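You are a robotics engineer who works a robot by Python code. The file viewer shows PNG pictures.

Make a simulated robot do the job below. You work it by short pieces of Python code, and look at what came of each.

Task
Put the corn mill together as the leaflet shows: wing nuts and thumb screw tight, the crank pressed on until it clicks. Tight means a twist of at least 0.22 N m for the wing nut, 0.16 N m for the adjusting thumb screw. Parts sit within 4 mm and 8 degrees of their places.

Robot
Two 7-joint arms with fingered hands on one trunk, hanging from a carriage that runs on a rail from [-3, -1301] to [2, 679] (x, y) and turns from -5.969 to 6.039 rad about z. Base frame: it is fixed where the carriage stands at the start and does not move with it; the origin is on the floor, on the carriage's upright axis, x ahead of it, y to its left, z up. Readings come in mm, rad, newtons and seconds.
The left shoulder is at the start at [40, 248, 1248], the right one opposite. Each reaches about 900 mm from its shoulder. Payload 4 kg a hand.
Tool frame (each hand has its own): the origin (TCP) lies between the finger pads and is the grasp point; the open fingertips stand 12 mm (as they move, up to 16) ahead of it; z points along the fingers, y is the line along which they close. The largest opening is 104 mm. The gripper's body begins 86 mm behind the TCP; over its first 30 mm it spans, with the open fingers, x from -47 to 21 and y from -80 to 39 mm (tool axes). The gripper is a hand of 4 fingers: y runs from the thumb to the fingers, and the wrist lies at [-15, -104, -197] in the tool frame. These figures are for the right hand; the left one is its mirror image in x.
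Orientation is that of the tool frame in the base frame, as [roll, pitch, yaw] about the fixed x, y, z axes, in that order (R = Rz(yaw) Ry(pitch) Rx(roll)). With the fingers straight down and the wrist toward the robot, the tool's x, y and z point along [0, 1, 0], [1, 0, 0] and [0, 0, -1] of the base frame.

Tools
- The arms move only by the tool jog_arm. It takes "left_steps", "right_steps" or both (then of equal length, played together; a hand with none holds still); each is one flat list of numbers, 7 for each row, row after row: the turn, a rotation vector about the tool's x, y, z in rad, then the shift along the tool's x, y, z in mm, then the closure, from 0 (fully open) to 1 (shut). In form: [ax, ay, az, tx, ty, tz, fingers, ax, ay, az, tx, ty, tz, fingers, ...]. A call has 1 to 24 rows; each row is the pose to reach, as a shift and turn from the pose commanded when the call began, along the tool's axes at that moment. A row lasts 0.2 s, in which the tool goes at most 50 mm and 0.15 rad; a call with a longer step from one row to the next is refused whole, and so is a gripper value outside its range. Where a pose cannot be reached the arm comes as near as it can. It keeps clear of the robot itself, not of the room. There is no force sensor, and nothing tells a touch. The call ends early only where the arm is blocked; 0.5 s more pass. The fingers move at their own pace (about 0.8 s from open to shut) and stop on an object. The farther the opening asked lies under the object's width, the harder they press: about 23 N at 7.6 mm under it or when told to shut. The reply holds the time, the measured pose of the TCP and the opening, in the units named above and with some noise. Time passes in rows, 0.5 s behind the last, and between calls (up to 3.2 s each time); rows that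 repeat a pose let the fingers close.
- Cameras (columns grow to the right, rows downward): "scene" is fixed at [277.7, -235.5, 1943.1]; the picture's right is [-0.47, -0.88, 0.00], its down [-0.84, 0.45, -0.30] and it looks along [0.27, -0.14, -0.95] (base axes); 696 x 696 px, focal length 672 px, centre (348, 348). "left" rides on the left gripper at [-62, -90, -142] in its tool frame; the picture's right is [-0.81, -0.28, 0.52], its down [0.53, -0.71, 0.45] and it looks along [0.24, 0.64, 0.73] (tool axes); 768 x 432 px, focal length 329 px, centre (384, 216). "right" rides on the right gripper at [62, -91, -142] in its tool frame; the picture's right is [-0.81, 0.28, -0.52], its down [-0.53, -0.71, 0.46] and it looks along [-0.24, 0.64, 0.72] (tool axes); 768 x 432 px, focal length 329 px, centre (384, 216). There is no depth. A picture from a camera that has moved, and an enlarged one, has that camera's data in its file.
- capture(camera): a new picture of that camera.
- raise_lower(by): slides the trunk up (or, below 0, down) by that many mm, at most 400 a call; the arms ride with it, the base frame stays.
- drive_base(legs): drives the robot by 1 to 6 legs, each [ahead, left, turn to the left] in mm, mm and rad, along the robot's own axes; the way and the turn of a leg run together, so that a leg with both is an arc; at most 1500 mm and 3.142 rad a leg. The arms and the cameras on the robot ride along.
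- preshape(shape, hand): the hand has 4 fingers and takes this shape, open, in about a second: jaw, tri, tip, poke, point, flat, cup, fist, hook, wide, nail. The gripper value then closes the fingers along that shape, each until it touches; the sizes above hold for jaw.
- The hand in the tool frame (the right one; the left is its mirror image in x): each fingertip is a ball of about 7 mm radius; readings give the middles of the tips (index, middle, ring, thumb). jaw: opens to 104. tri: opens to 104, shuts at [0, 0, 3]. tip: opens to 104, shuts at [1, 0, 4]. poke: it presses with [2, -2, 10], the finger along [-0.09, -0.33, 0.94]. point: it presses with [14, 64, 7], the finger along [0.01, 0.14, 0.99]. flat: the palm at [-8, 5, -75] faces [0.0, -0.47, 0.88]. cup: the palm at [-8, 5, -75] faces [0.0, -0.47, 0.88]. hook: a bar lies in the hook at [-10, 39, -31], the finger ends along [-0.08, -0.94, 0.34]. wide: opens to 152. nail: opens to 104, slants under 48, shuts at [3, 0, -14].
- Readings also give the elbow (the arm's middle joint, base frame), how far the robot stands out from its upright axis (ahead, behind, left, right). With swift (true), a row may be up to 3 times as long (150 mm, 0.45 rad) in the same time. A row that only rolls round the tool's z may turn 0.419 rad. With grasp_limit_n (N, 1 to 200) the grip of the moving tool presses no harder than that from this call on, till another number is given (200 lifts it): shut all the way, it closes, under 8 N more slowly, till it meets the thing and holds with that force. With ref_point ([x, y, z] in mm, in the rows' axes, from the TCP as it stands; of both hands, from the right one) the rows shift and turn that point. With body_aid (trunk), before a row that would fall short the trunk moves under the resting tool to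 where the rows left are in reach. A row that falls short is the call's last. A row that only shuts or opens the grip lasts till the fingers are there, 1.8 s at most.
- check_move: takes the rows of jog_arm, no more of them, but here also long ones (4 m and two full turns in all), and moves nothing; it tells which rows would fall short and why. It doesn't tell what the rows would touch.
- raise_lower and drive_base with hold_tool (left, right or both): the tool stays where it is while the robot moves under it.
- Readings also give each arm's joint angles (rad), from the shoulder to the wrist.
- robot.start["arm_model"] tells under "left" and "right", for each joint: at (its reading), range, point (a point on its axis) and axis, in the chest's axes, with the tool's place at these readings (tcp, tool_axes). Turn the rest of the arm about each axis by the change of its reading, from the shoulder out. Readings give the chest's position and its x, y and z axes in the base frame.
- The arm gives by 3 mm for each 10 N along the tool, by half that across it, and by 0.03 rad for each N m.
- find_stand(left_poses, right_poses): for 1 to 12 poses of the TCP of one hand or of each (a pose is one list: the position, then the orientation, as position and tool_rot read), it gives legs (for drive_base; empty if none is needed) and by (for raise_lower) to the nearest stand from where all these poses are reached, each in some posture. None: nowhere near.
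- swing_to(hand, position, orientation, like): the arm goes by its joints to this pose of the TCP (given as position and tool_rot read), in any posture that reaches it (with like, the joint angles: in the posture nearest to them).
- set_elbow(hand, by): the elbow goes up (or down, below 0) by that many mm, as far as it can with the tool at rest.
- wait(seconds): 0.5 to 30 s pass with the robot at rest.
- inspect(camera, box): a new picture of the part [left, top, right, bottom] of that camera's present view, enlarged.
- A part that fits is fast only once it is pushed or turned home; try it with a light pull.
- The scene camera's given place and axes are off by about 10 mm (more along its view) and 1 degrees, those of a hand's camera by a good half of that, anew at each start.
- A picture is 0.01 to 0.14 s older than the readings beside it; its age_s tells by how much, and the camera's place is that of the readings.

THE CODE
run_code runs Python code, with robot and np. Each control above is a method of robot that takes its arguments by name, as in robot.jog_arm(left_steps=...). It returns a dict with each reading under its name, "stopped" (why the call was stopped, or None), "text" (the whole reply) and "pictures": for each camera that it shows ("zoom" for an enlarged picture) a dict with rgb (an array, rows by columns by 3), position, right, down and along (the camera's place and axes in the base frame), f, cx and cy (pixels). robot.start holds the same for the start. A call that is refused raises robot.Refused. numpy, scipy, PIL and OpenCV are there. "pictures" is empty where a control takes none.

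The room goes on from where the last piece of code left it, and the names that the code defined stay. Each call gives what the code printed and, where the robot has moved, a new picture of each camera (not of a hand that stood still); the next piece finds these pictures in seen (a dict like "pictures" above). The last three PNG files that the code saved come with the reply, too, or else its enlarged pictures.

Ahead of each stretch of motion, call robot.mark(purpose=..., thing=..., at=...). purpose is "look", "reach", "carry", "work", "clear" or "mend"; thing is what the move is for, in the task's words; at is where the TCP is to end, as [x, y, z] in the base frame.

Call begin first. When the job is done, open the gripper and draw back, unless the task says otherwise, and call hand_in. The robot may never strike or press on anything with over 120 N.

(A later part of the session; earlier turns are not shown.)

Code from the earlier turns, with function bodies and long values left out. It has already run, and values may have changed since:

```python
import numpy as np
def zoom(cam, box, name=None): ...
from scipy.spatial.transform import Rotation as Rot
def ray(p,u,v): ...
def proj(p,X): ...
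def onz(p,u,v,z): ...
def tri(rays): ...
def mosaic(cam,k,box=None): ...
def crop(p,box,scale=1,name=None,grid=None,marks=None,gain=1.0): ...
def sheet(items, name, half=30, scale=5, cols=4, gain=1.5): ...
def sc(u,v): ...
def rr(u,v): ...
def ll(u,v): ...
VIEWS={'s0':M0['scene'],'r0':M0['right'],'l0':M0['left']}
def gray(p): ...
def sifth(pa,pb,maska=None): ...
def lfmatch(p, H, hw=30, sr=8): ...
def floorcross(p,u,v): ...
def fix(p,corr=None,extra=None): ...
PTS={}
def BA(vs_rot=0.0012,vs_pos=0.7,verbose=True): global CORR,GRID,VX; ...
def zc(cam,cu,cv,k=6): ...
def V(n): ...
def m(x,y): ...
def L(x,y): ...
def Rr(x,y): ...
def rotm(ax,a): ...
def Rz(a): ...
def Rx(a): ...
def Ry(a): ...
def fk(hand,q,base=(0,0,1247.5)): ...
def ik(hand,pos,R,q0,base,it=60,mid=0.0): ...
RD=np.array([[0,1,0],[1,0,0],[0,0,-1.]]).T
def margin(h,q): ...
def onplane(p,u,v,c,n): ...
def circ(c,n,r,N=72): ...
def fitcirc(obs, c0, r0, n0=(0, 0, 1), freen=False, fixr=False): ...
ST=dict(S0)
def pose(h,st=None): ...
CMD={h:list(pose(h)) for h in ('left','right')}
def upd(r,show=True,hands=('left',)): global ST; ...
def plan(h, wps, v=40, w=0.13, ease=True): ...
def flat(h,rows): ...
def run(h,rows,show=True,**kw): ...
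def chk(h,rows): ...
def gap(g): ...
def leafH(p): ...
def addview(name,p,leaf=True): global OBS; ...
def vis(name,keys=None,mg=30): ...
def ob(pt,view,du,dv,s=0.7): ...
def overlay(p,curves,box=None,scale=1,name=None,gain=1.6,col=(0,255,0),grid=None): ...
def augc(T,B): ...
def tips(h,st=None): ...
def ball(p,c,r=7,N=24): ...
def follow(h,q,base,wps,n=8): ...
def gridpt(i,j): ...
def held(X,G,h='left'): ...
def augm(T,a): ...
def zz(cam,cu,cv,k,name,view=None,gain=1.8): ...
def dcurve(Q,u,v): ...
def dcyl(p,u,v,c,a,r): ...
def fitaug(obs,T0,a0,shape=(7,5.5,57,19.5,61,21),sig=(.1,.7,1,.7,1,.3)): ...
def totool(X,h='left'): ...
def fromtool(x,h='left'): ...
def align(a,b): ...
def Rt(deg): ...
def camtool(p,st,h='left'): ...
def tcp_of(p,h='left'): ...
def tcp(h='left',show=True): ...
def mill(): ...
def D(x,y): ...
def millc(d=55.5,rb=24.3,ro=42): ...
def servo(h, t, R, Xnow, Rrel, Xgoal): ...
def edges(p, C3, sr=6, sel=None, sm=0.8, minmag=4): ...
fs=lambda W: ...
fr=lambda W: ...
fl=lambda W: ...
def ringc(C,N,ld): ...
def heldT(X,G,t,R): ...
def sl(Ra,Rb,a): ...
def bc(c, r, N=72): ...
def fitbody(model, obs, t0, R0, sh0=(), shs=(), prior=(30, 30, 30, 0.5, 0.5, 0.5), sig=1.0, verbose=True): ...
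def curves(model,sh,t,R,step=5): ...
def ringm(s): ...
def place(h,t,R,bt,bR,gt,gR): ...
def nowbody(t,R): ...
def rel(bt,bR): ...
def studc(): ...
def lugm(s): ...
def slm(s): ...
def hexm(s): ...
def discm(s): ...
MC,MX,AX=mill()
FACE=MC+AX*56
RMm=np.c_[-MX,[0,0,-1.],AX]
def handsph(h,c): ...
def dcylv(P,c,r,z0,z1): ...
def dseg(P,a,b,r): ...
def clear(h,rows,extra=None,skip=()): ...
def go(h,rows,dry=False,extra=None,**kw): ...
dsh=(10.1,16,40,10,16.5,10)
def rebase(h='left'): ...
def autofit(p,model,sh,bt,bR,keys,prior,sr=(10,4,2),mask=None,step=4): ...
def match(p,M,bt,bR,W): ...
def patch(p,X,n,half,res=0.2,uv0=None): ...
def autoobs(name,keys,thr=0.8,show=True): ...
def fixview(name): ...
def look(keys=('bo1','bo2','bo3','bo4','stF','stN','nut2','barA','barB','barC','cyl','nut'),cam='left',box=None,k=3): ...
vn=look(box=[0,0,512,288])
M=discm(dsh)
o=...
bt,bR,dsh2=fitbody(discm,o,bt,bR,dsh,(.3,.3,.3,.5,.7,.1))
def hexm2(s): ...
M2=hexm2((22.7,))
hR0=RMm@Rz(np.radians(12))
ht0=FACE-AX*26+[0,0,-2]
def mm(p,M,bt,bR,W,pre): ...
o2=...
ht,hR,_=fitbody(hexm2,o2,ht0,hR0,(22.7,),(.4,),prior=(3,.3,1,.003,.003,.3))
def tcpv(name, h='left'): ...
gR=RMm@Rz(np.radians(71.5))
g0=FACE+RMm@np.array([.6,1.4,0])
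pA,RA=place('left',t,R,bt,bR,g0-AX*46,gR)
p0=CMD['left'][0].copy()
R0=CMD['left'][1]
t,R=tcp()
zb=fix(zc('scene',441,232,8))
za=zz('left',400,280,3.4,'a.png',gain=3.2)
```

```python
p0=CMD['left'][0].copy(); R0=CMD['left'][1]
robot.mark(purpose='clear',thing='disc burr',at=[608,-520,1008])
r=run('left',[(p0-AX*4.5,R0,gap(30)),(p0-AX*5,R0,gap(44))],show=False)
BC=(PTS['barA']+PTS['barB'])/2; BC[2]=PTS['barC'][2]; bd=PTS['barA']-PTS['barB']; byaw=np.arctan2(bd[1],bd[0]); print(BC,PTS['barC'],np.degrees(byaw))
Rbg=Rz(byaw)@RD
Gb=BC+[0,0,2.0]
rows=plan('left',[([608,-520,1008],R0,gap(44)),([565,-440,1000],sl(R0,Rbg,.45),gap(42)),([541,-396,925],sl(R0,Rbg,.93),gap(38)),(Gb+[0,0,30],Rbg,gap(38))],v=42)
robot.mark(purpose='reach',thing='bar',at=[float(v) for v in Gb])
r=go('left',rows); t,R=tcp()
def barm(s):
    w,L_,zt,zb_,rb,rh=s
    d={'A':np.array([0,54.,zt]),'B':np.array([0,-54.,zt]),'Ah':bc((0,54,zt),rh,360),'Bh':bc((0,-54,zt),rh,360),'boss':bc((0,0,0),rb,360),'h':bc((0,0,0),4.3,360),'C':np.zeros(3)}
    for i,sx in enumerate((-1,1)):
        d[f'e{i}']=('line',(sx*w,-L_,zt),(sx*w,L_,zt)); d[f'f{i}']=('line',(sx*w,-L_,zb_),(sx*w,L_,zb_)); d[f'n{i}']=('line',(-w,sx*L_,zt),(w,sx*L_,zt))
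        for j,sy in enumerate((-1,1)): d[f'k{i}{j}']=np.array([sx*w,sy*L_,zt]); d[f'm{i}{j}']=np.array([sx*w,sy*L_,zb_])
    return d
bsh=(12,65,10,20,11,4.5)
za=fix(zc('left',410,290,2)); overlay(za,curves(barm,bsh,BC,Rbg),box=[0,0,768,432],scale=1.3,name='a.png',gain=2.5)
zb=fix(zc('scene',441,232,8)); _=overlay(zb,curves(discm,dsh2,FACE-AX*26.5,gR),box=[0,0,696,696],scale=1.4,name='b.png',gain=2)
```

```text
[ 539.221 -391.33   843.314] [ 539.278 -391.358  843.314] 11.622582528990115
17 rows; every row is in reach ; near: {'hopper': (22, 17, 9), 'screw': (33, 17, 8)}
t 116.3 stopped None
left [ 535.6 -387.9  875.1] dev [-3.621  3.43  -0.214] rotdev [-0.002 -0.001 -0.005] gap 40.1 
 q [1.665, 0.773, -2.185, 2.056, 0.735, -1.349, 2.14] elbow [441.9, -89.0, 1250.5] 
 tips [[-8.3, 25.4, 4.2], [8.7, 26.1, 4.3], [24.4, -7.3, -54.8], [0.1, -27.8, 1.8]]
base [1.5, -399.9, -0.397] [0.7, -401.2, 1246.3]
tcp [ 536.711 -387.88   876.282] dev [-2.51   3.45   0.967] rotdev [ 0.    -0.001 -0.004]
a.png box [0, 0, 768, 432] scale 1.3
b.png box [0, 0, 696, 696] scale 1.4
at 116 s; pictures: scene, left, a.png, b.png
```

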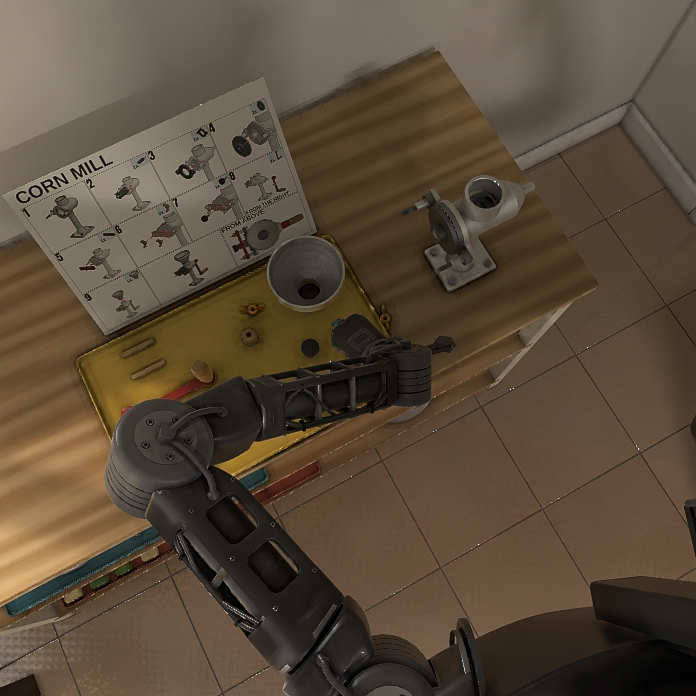

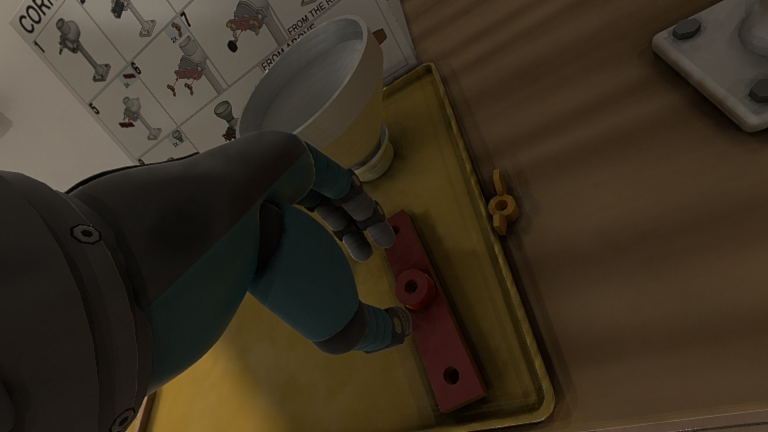

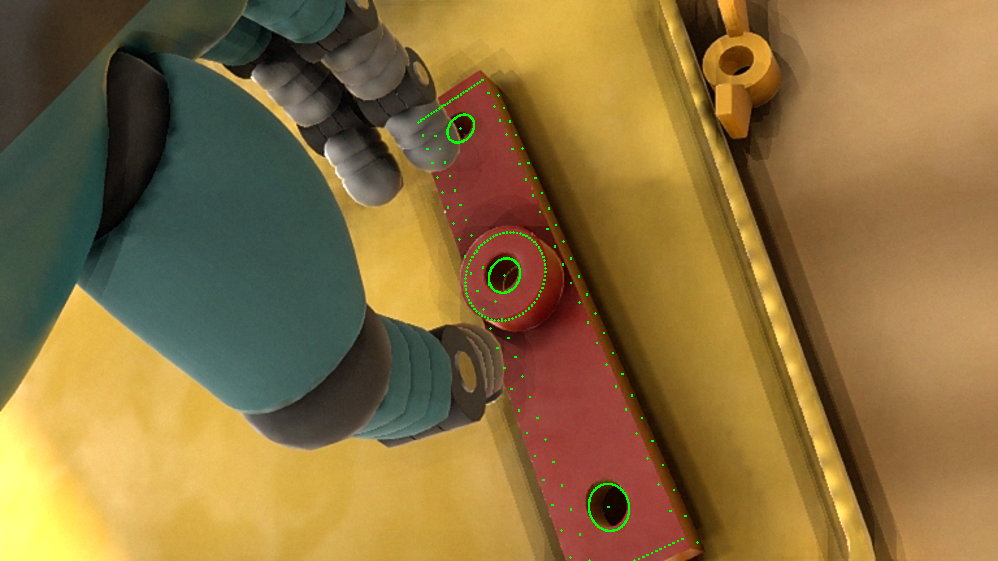

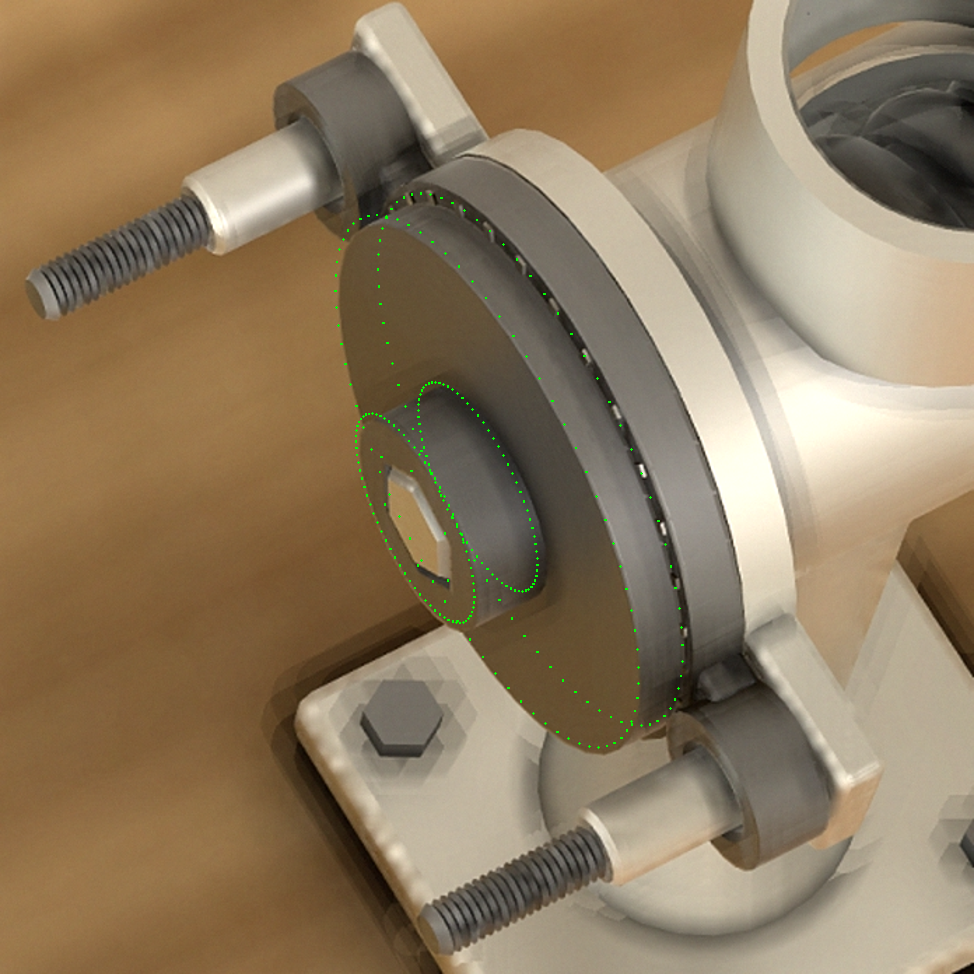

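```python
vb=look(keys=('bo1','barB','barC','nut2'),box=[384,0,768,432],k=2); ZN2=zz('left',502,205,6,'c.png',vb,gain=2.5)
bsh=(13.5,67,10,20,12,4.5)
rebase(); Gb=BC+[0,0,1.5]+Rbg@np.array([0,0.5,0])
r=go('left',plan('left',[(Gb+[0,0,12],Rbg,gap(38)),(Gb,Rbg,gap(38))],v=12)); t,R=tcp()
print((t+np.array(ST['left_fingertips'])@R.T-BC)@Rbg)
```

```text
{'barB': ('s0', 0.95, array([0.9, 0.4, 0. ])), 'barC': ('r0', 0.95, array([1.1, 0.7, 0. ])), 'nut2': ('r0', 0.84, array([1.3, 0.6, 0. ]))}
l22 view correction [-0.404  0.813  0.634] [ 0.534  0.637 -0.321] rms 0.38
4 rows; every row is in reach ; near: {'hopper': (21, 4, 9), 'screw': (16, 4, 8), 'table': (10, 4, 0)}
t 117.5 stopped None
left [ 542.  -391.9  844.8] dev [ 2.289 -0.67  -0.014] rotdev [-0.003 -0.001  0.004] gap 40.2 
 q [1.59, 0.731, -2.185, 1.979, 0.693, -1.321, 2.171] elbow [445.1, -103.3, 1231.4] 
 tips [[-7.7, 24.0, 4.1], [8.7, 26.2, 4.2], [24.4, -7.3, -54.8], [0.1, -27.8, 1.8]]
base [1.5, -399.9, -0.397] [0.8, -401.2, 1246.3]
tcp [ 541.712 -392.949  846.303] dev [ 2.001 -1.719  1.489] rotdev [-0.002 -0.004  0.004]
[[ -9.7    26.158   1.012]
 [  6.708  28.291   1.154]
 [ 22.444  -5.46  -57.694]
 [ -2.107 -25.68   -1.101]]
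at 118 s; pictures: scene, left, c.png
```

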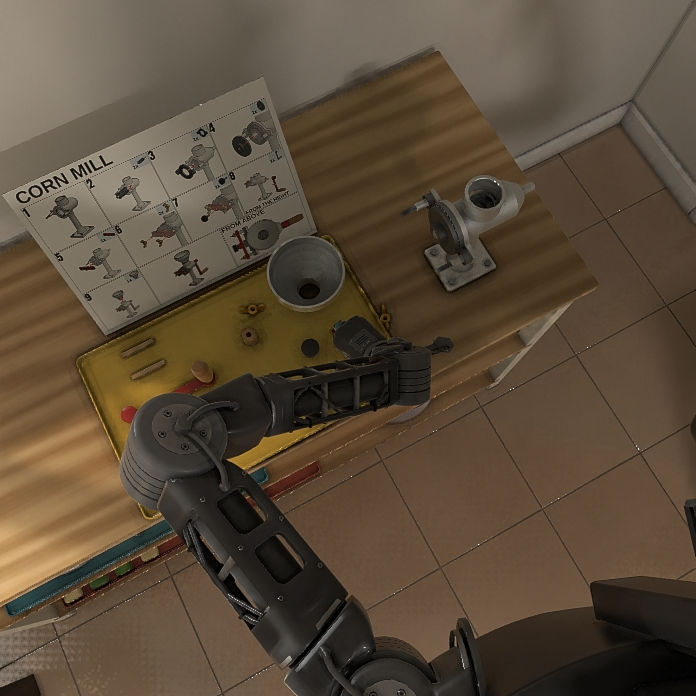

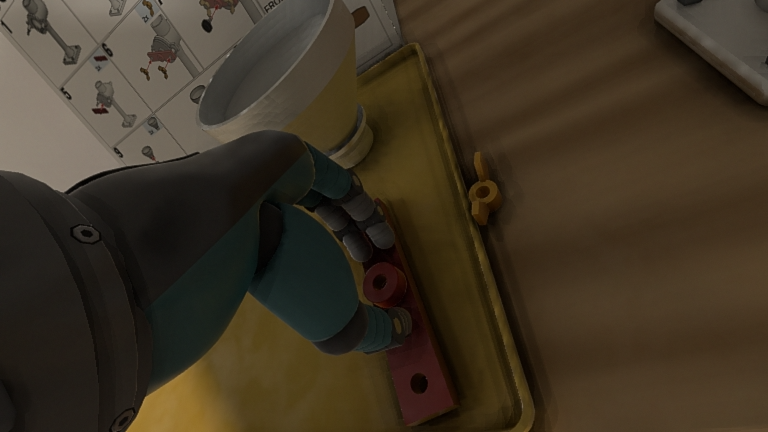

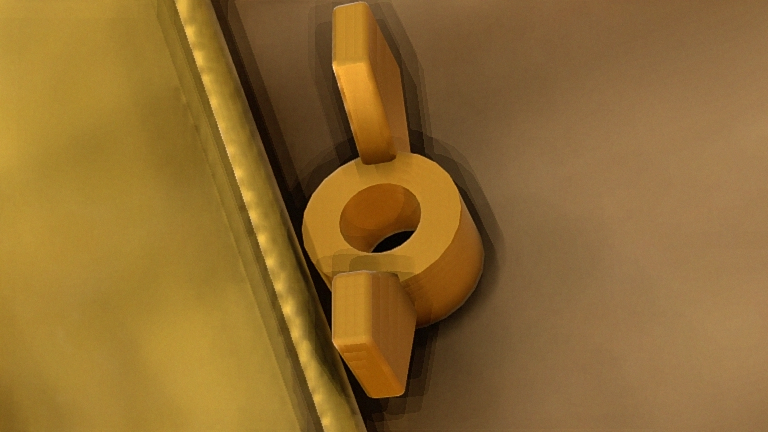

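```python
p0=CMD['left'][0]+Rbg@np.array([2.2,-1.0,1.5])
r=run('left',[(p0,Rbg,gap(34))]+[(p0,Rbg,1.0)]*7); t,R=tcp()
q=(t+np.array(ST['left_fingertips'])@R.T-BC)@Rbg; print(q,np.linalg.norm(q[:,:2],axis=1))
zd=fix(zc('left',395,310,2)); tp=t+np.array(ST['left_fingertips'])@R.T
_=overlay(zd,curves(barm,bsh,BC,Rbg),box=[0,0,768,432],scale=1.3,name='b.png',gain=3)
```

```text
t 119.3 stopped None
left [ 539.6 -392.4  844.5] dev [ 1.312 -3.124  1.186] rotdev [-0.003 -0.005  0.004] gap 18.6 
 q [1.588, 0.733, -2.185, 1.984, 0.686, -1.325, 2.175] elbow [447.5, -102.0, 1233.7] 
 tips [[-8.8, 14.1, 3.2], [9.2, 16.1, 2.9], [25.5, -4.0, -65.7], [-2.4, -12.8, 1.3]]
base [1.5, -399.9, -0.397] [1.0, -401.4, 1246.3]
tcp [ 541.004 -393.578  843.777] dev [ 2.715 -4.302  0.463] rotdev [-0.005 -0.007  0.006]
[[-11.302  15.459   2.603]
 [  6.711  17.356   2.412]
 [ 23.349  -3.205 -65.97 ]
 [ -5.042 -11.486   0.89 ]] [19.15  18.608 23.568 12.544]
b.png box [0, 0, 768, 432] scale 1.3
at 119 s; pictures: scene, left, b.png
```

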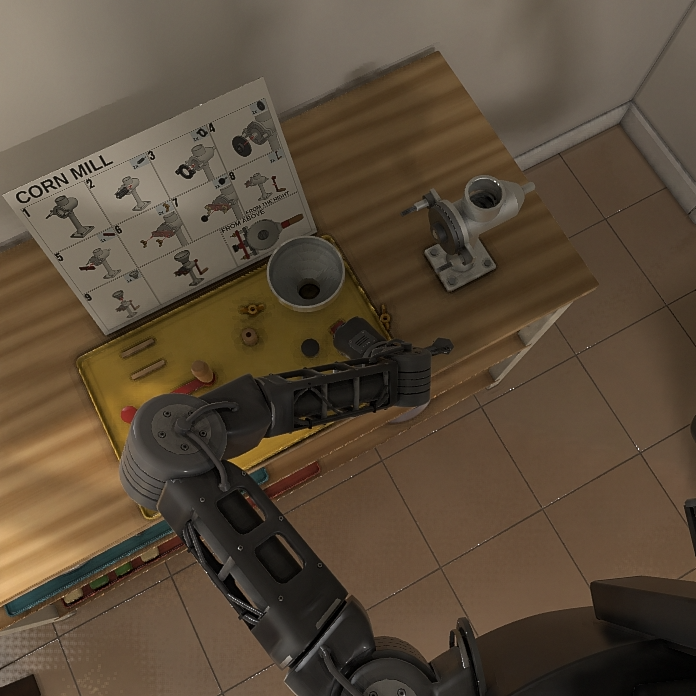

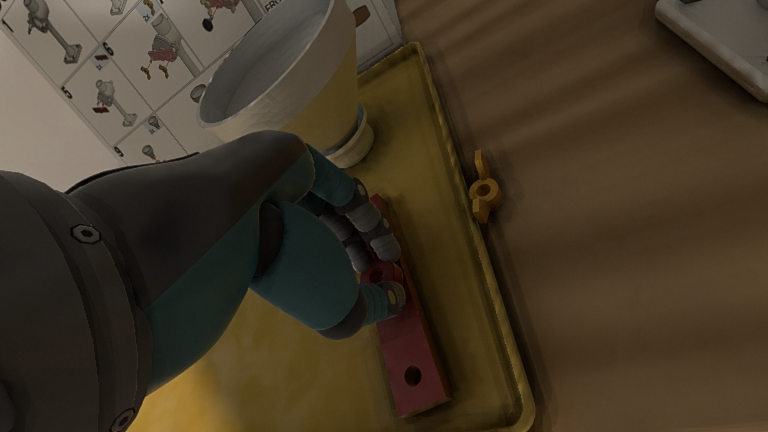

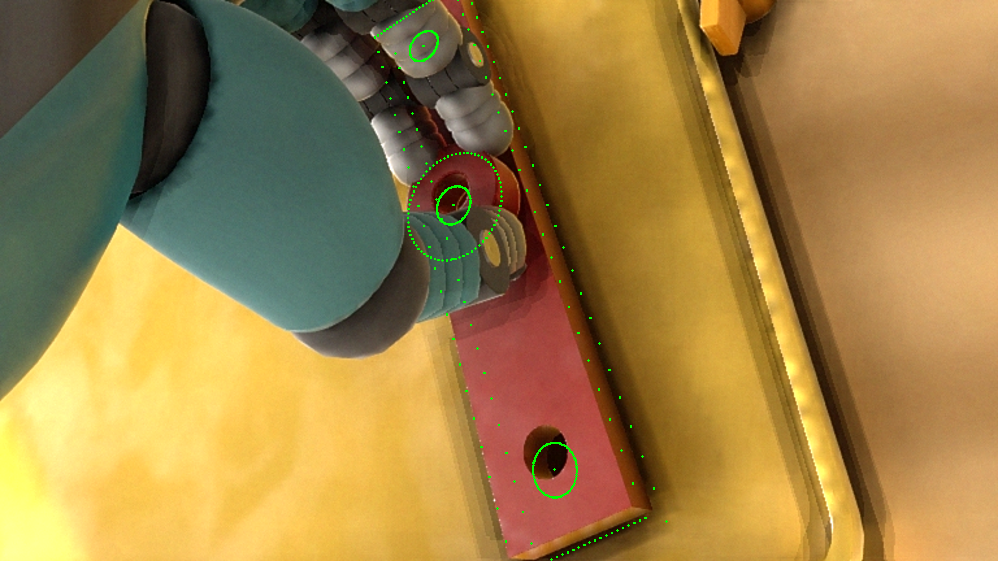

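```python
robot.mark(purpose='carry',thing='bar',at=[614,-532,1005])
r=run('left',[(p0+[0,0,z],Rbg,1) for z in (3,7,12,18)]); t,R=tcp()
zd=zz('left',395,320,2,'a.png',gain=3)
```

```text
t 120.6 stopped None
left [ 539.  -391.2  861.6] dev [ 0.712 -1.924  0.286] rotdev [-0.001  0.     0.006] gap 4.8 
 q [1.639, 0.749, -2.19, 2.019, 0.726, -1.335, 2.161] elbow [447.2, -96.0, 1245.2] 
 tips [[-8.7, 10.7, 3.5], [8.9, 9.2, 4.2], [25.1, -7.2, -57.4], [0.9, -6.5, 2.4]]
base [1.5, -399.9, -0.397] [-0.4, -400.9, 1244.2]
tcp [ 538.514 -389.972  860.777] dev [ 0.226 -0.696 -0.538] rotdev [-0.003 -0.001  0.005]
at 121 s; pictures: scene, left, a.png
```

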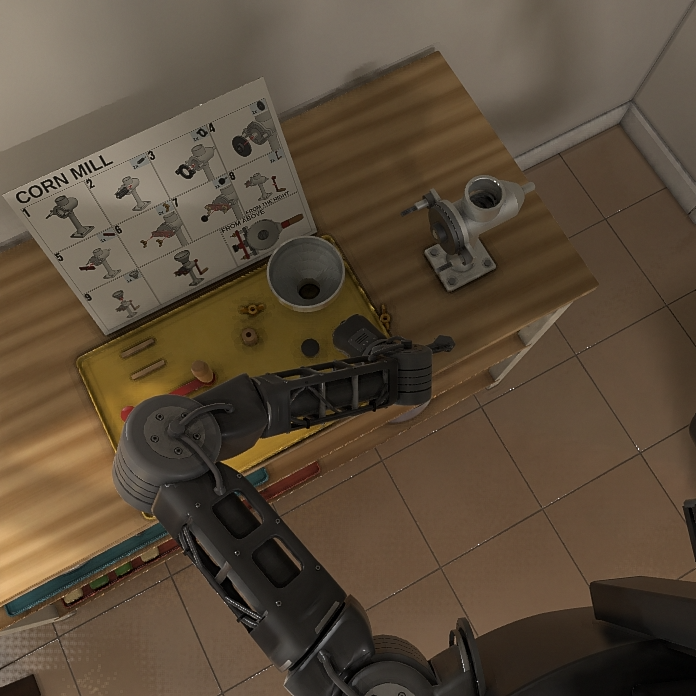

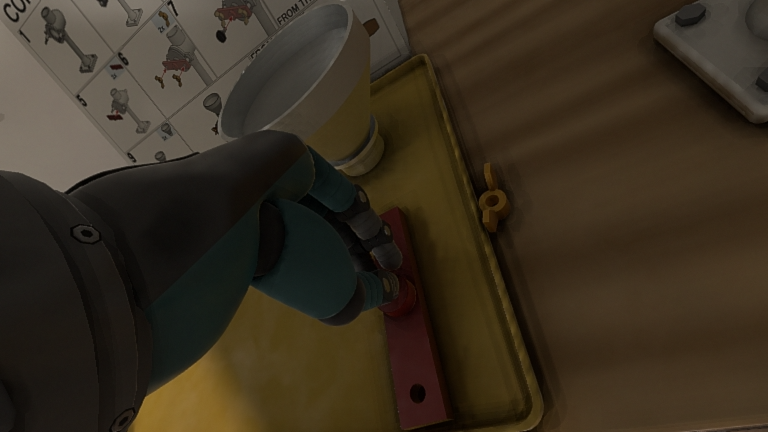

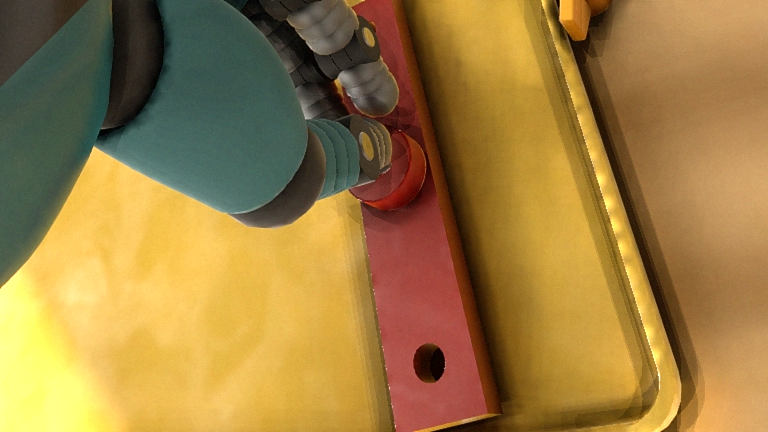

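```python
vb=look(keys=('bo1','bo2','nut2'),box=[384,0,768,432],k=2)
zd=zz('left',405,315,1.8,'a.png',vb,gain=3)
```

```text
{'nut2': ('l22', 0.96, array([-0.7,  1.6,  0. ]))}
l23 view correction [ 0.696  0.813 -0.184] [ 0.962 -0.899 -0.316] rms 0.53
at 121 s; pictures: a.png
```

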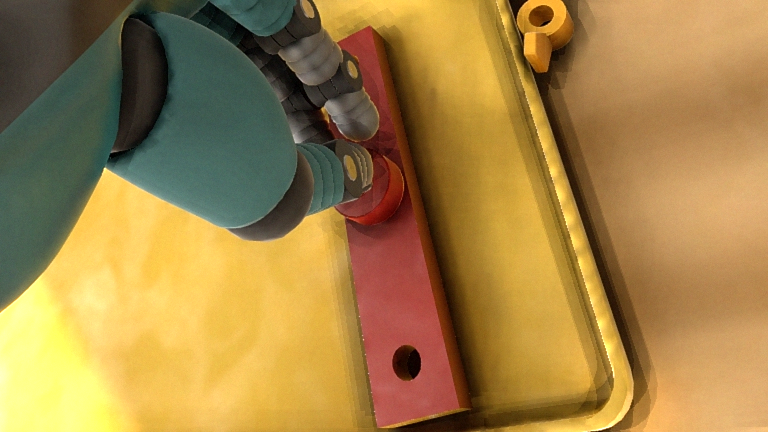

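```python
o=[(zd,'B',[(406,363)]),(zd,'k00',[(459,408)]),(zd,'k01',[(369,26)]),(zd,'k10',[(377,427)]),(zd,'m00',[(471,408)]),(zd,'m01',[(385,40)])]
BC2,Rb2,bsh=fitbody(barm,o,BC,Rbg,bsh,(1,1,.01,1,.01,.01),prior=(20,20,.05,.001,.001,1))
print(np.degrees(np.arctan2(Rb2[1,1],Rb2[0,1])))
Rsg=Rb2@Rz(np.pi/2)     # closing across the bar, wrist toward +y
print(Rsg)
Gb=np.array([BC2[0],BC2[1],823.6+12.9]); rebase()
rows=plan('left',[([537,-388,885],sl(CMD['left'][1],Rsg,.35),gap(20)),(Gb+[0,0,42],sl(CMD['left'][1],Rsg,.85),gap(40)),(Gb+[0,0,25],Rsg,gap(44))],v=30,w=0.14)
robot.mark(purpose='mend',thing='bar',at=[float(v) for v in Gb])
r=go('left',rows); t,R=tcp()
za=fix(zc('left',400,290,1.8)); _=overlay(za,curves(barm,bsh,BC2,Rb2),box=[0,0,768,432],scale=1.3,name='a.png',gain=2.5)
```

```text
t [ 535.524 -387.489  843.312] rot vs R0 (deg) [0.005 0.003 7.756] shape [12.678 67.273 10.    21.122 12.     4.5  ] rms 0.8 sd [0.212 0.268 0.05 ] [0.057 0.057 0.234]
3.8666885882246596
[[ 0.998  0.067 -0.   ]
 [ 0.067 -0.998  0.   ]
 [-0.    -0.    -1.   ]]
13 rows; every row is in reach ; near: {'hopper': (22, 1, 9), 'screw': (33, 1, 8), 'table': (26, 13, 5)}
t 123.7 stopped None
left [ 535.9 -388.9  862.8] dev [ 0.376 -1.411  1.3  ] rotdev [ 0.002 -0.001 -0.002] gap 43.6 
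 q [1.588, 1.051, -2.1, 1.827, 1.834, -0.485, -0.602] elbow [403.3, -8.3, 1230.8] 
 tips [[-8.3, 29.3, 4.0], [9.2, 28.7, 4.3], [25.4, -6.7, -55.1], [0.0, -30.3, 2.2]]
base [1.5, -399.9, -0.397] [-0.4, -400.9, 1243.7]
tcp [ 535.664 -388.355  862.266] dev [ 0.141 -0.866  0.766] rotdev [ 0.002 -0.001 -0.002]
a.png box [0, 0, 768, 432] scale 1.3
at 124 s; pictures: scene, left, a.png
```

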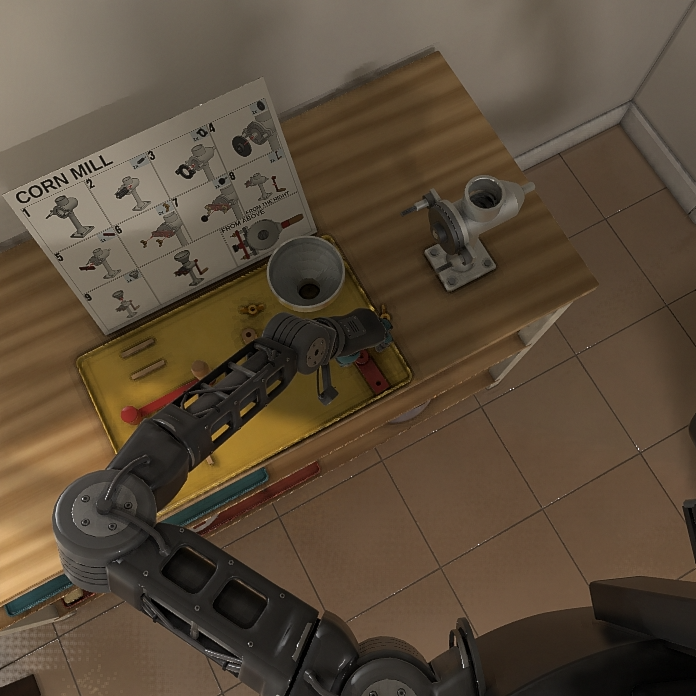

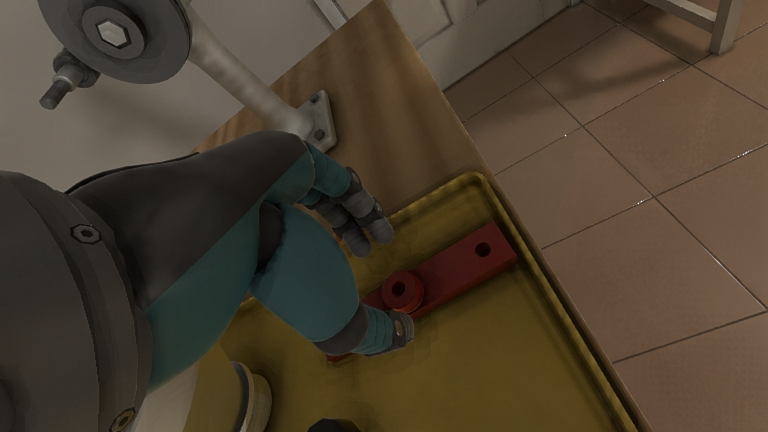

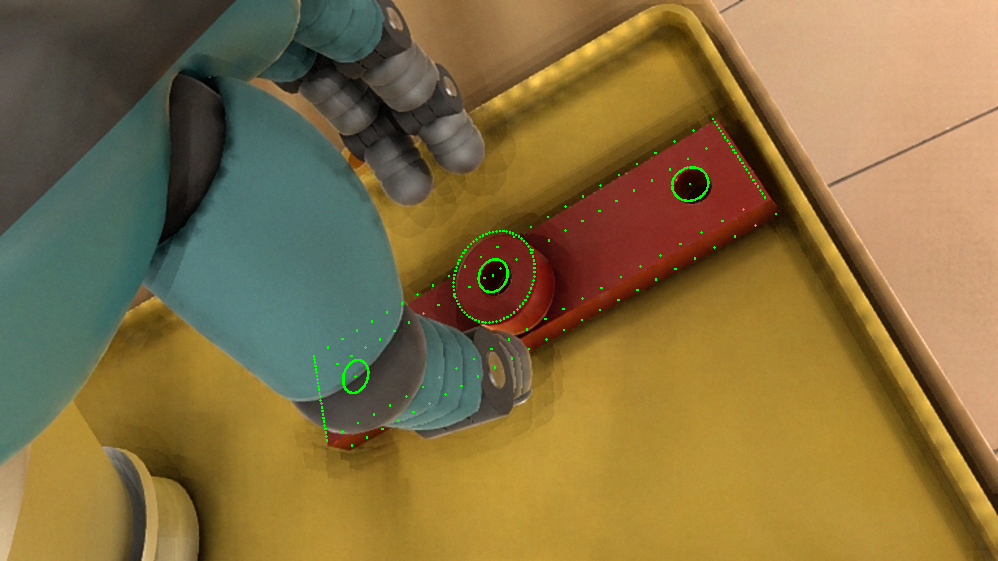

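```python
t,R=tcp('left')
p=zz('left',400,280,2,'a.png',gain=1.5)
overlay(p,curves(barm,bsh,BC2,Rb2),[0,0,768,432],1.5,'a.png')
s=robot.capture(camera='scene')['pictures']['scene']; crop(s,[150,60,600,420],2,'b.png',gain=1.3)
print(ST['left_fingertips'],ST['left_finger_gap'])
```

```text
tcp [ 535.664 -388.355  862.266] dev [ 0.141 -0.866  0.766] rotdev [ 0.002 -0.001 -0.002]
a.png box [0, 0, 768, 432] scale 1.5
[[-8.3, 29.3, 4.0], [9.2, 28.7, 4.3], [25.4, -6.7, -55.1], [0.0, -30.3, 2.2]] 43.6
at 124 s; pictures: a.png, b.png
```

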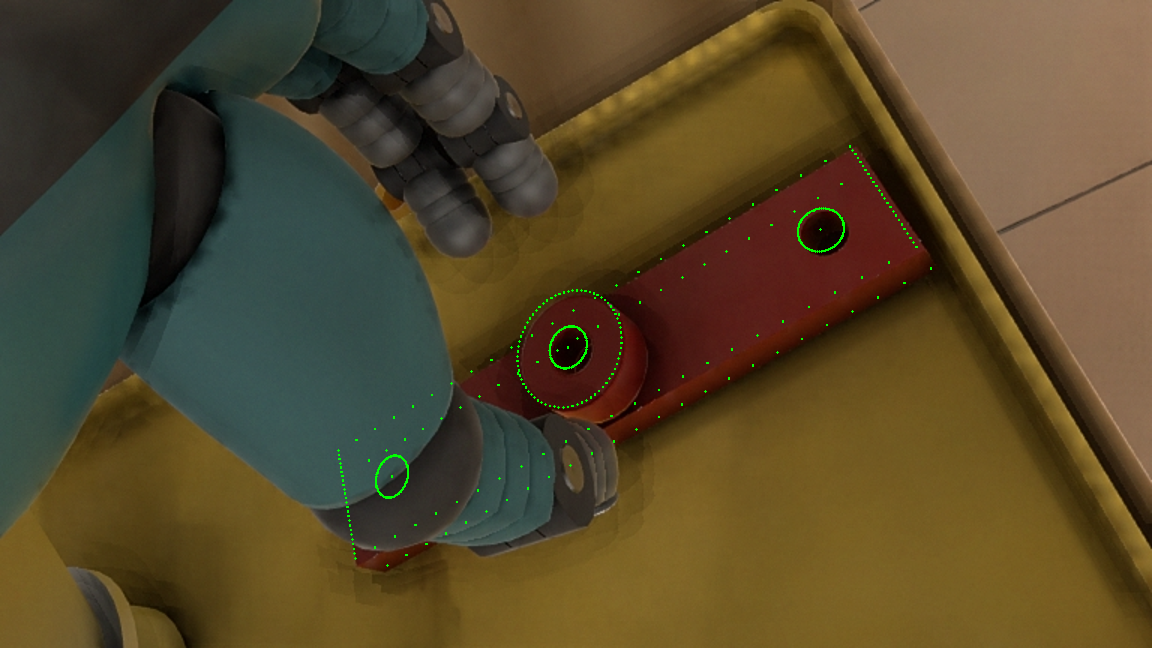

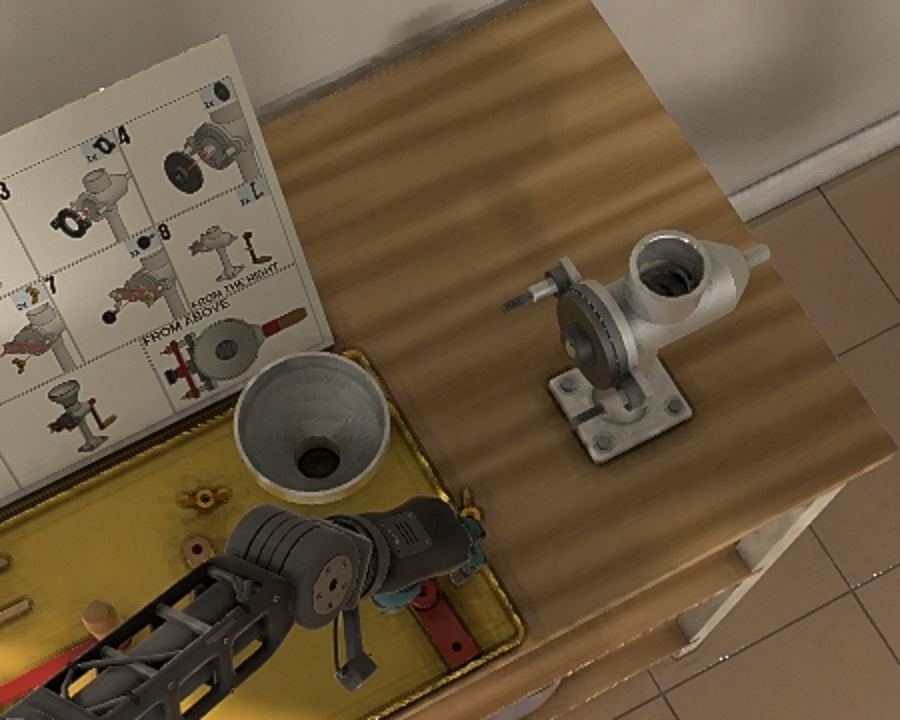

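```python
robot.mark(purpose='reach',thing='red bar',at=[535.5,-387.5,836.0])
d=t-CMD['left'][0]
G=Gb-d*np.array([1,1,0])+[0,0,-1.0]
rows=[(np.array([G[0],G[1],z]),Rsg,gap(g)) for z,g in ((853,42),(843,38),(838,36),(G[2],36))]+[(G,Rsg,1.0)]*7
r=go('left',rows)
t,R=tcp('left')
p=zz('left',400,280,2,'a.png',gain=1.5)
overlay(p,curves(barm,bsh,BC2,Rb2),[0,0,768,432],1.5,'a.png')
```

```text
11 rows; every row is in reach ; near: {'screw': (31, 4, 2), 'table': (0, 4, 5)}
t 127.0 stopped None
left [ 536.7 -388.8  836. ] dev [ 1.317 -2.178  0.5  ] rotdev [ 0.002 -0.001 -0.002] gap 18.9 
 q [1.522, 1.028, -2.091, 1.787, 1.836, -0.442, -0.637] elbow [408.0, -11.8, 1217.3] 
 tips [[-9.1, 16.1, 3.6], [9.7, 16.1, 3.2], [25.2, -6.7, -64.7], [-0.7, -19.5, 3.8]]
base [1.5, -399.9, -0.397] [-0.4, -400.9, 1243.7]
tcp [ 534.687 -386.319  835.751] dev [-0.696  0.304  0.251] rotdev [ 0.002 -0.002 -0.001]
a.png box [0, 0, 768, 432] scale 1.5
at 127 s; pictures: scene, left, a.png
```

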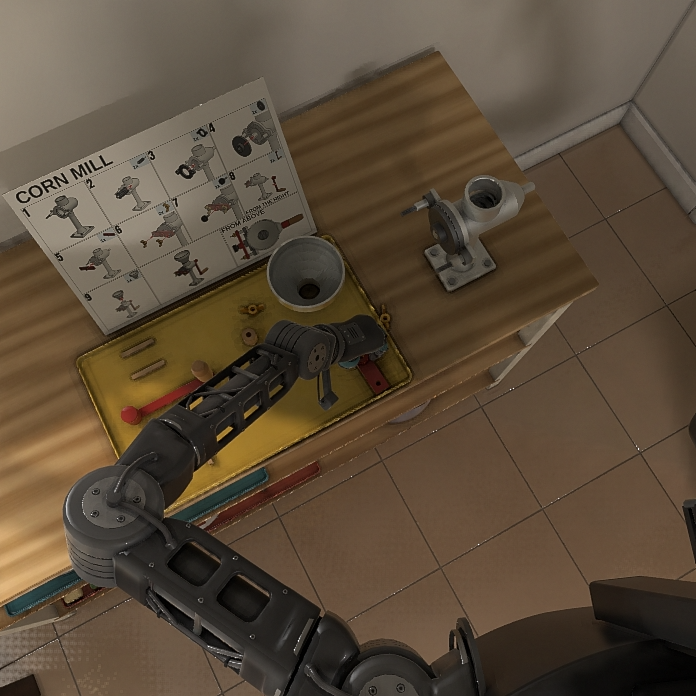

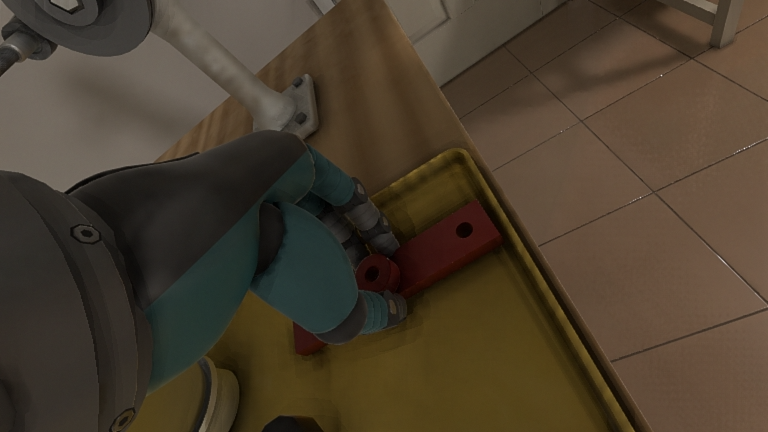

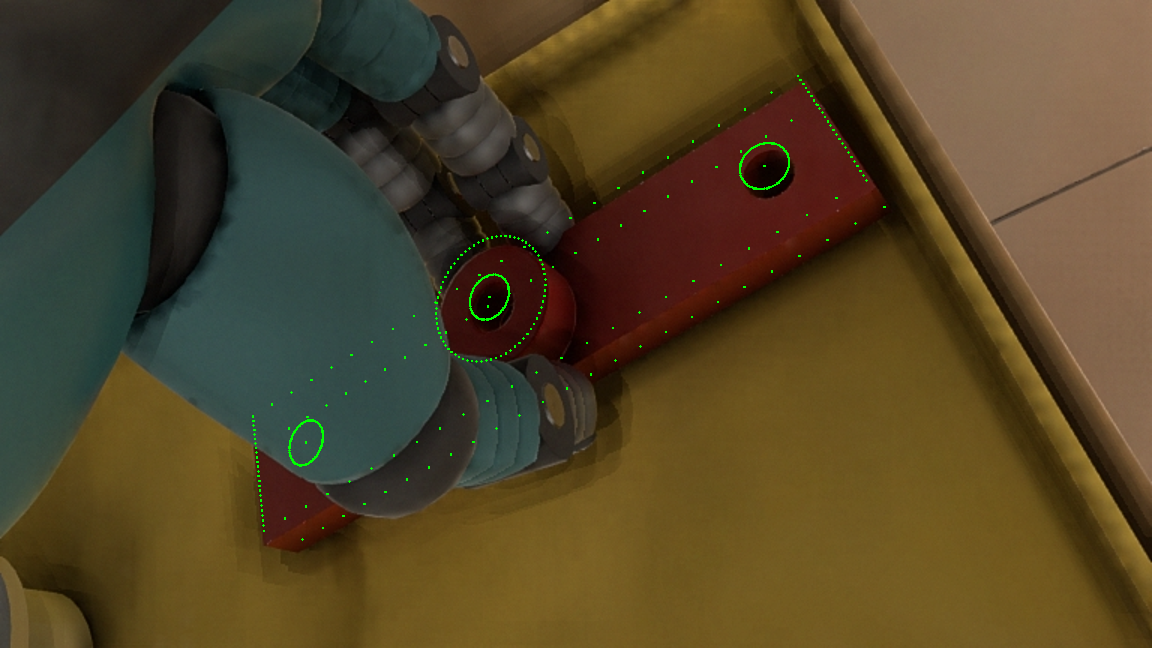

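```python
robot.mark(purpose='carry',thing='red bar',at=[535,-387,866])
rows=[(G+[0,0,z],Rsg,1.0) for z in (3,7,12,19,30)]
r=go('left',rows)
t,R=tcp('left')
p=zz('left',400,280,2,'a.png',gain=1.5)
overlay(p,curves(barm,bsh,BC2+[0,0,30],Rb2),[0,0,768,432],1.5,'a.png')
```

```text
5 rows; every row is in reach ; near: {'screw': (33, 1, 2), 'table': (3, 1, 5)}
t 128.5 stopped None
left [ 535.3 -384.5  864.7] dev [-0.083  2.122 -0.8  ] rotdev [ 0.001 -0.001  0.002] gap 18.3 
 q [1.573, 1.066, -2.073, 1.836, 1.817, -0.499, -0.593] elbow [401.5, -5.0, 1228.1] 
 tips [[-9.1, 16.1, 3.6], [9.7, 16.1, 3.2], [24.4, -3.7, -65.6], [-0.4, -18.3, 3.1]]
base [1.5, -399.9, -0.397] [-0.5, -400.9, 1243.7]
tcp [ 535.689 -386.817  865.49 ] dev [ 0.306 -0.195 -0.01 ] rotdev [ 0.002 -0.001 -0.   ]
a.png box [0, 0, 768, 432] scale 1.5
at 129 s; pictures: scene, left, a.png
```

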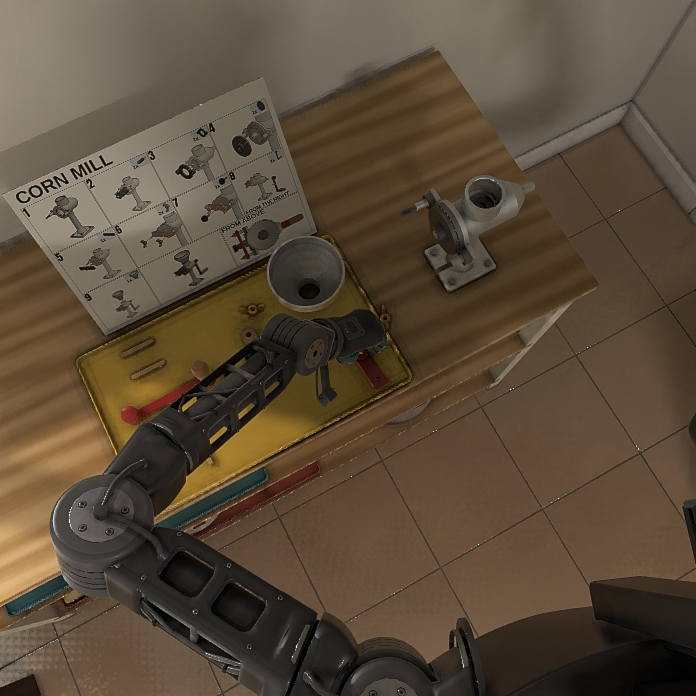

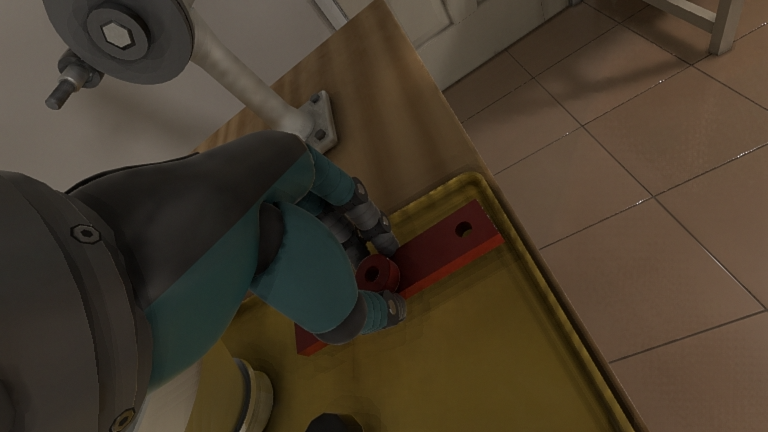

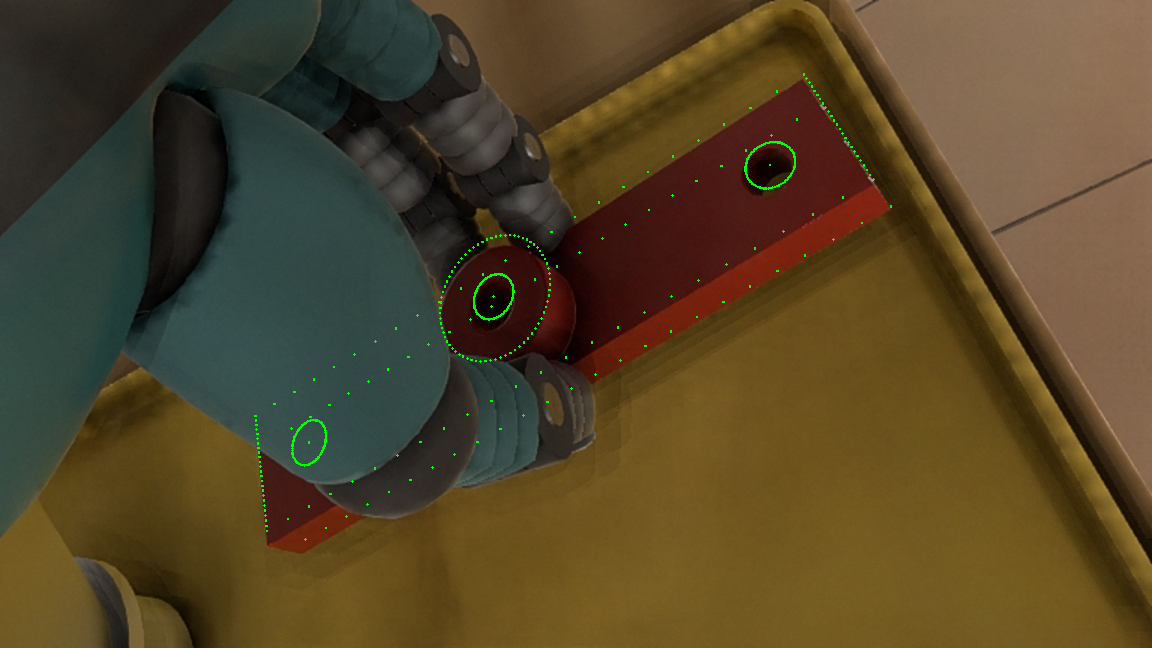

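```python
pm=fix(mosaic('left',4,[288,180,520,396]))
print(pm['org'],pm['rgb'].shape,pm['f'],pm['cx'],pm['cy'])
crop(pm,[0,0,1000,760],1.2,'a.png',grid=50,gain=2.2)
print(robot.capture(camera='left').get('left_fingertips'))
```

```text
(288, 180) (864, 1536, 3) 1315.7 384.0 144.0
None
at 129 s; pictures: a.png
```

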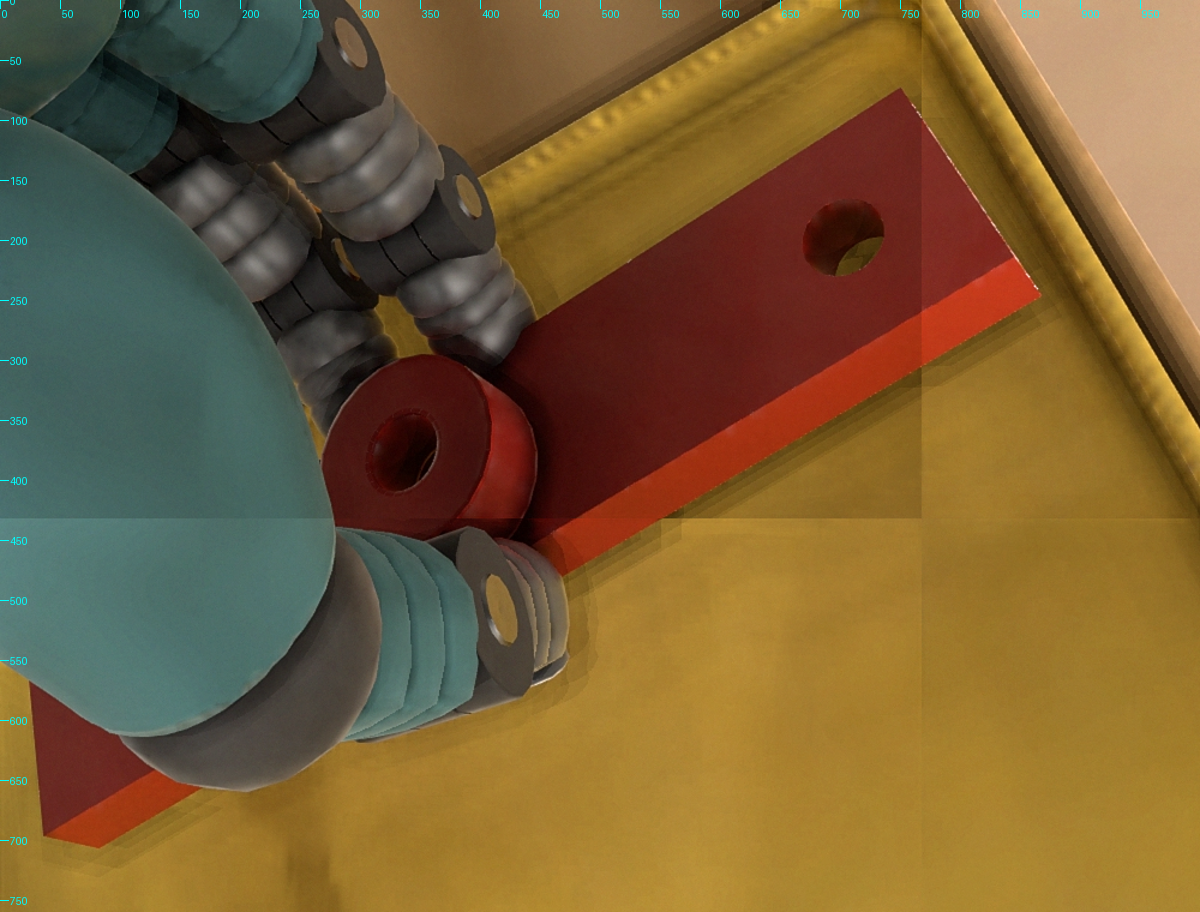

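```python
M=barm(bsh); b0=BC2+[0,0,30]
for k,g in M.items():
    if not isinstance(g,tuple) and np.ndim(g)==1: print(k,proj(pm,Rb2@g+b0)[0])
def nearest(p,M,bt,bR,uv,keys):
    return min(keys,key=lambda k:np.linalg.norm(proj(p,bR@M[k]+bt)[0]-uv))
ks=[k for k in M if k[0]=='k']; ms=[k for k in M if k[0]=='m']
pts=[((750.8,73.3),ks),((846.7,215),ks),((867.5,245),ms),((35.8,695.8),ks),((81.7,706.7),ms),((703.3,197.5),['A','B']),((335,376),['C'])]
obs=[(pm,nearest(pm,M,b0,Rb2,np.array(uv),kk),[uv]) for uv,kk in pts]
print([o[1] for o in obs])
obs.append((pm,'boss',[(u/1.2,v/1.2) for u,v in ((325,445),(355,390),(420,355),(470,375),(491,430),(480,485),(455,518))]))
bt,bR,s_=fitbody(barm,obs,b0,Rb2,bsh,(.5,.5,.3,.7,.3,.3),prior=(2,2,2,.1,.1,.1))
overlay(pm,curves(barm,s_,bt,bR),[0,0,1000,760],1.2,'a.png',gain=2.2)
print(R.T@(bt-t),np.degrees(Rot.from_matrix(Rb2.T@bR).as_rotvec()))
```

```text
A [ 92.003 557.847]
B [706.624 187.925]
C [337.899 363.245]
k00 [751.992  67.588]
m00 [777.498 106.356]
k01 [ 20.604 522.851]
m01 [ 68.693 539.037]
k10 [844.327 207.466]
m10 [867.931 243.365]
k11 [ 35.871 676.09 ]
m11 [ 87.206 687.56 ]
['k00', 'k10', 'm10', 'k11', 'm11', 'B', 'C']
t [ 536.486 -386.031  872.931] rot vs R0 (deg) [ 0.425  0.152 -0.602] shape [12.847 67.86  10.289 20.086 11.711  4.5  ] rms 0.62 sd [0.174 0.273 0.386] [0.342 0.688 0.192]
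a.png box [0, 0, 1000, 760] scale 1.2
[ 0.857 -0.747 -7.438] [ 0.425  0.152 -0.602]
at 129 s; pictures: a.png
```

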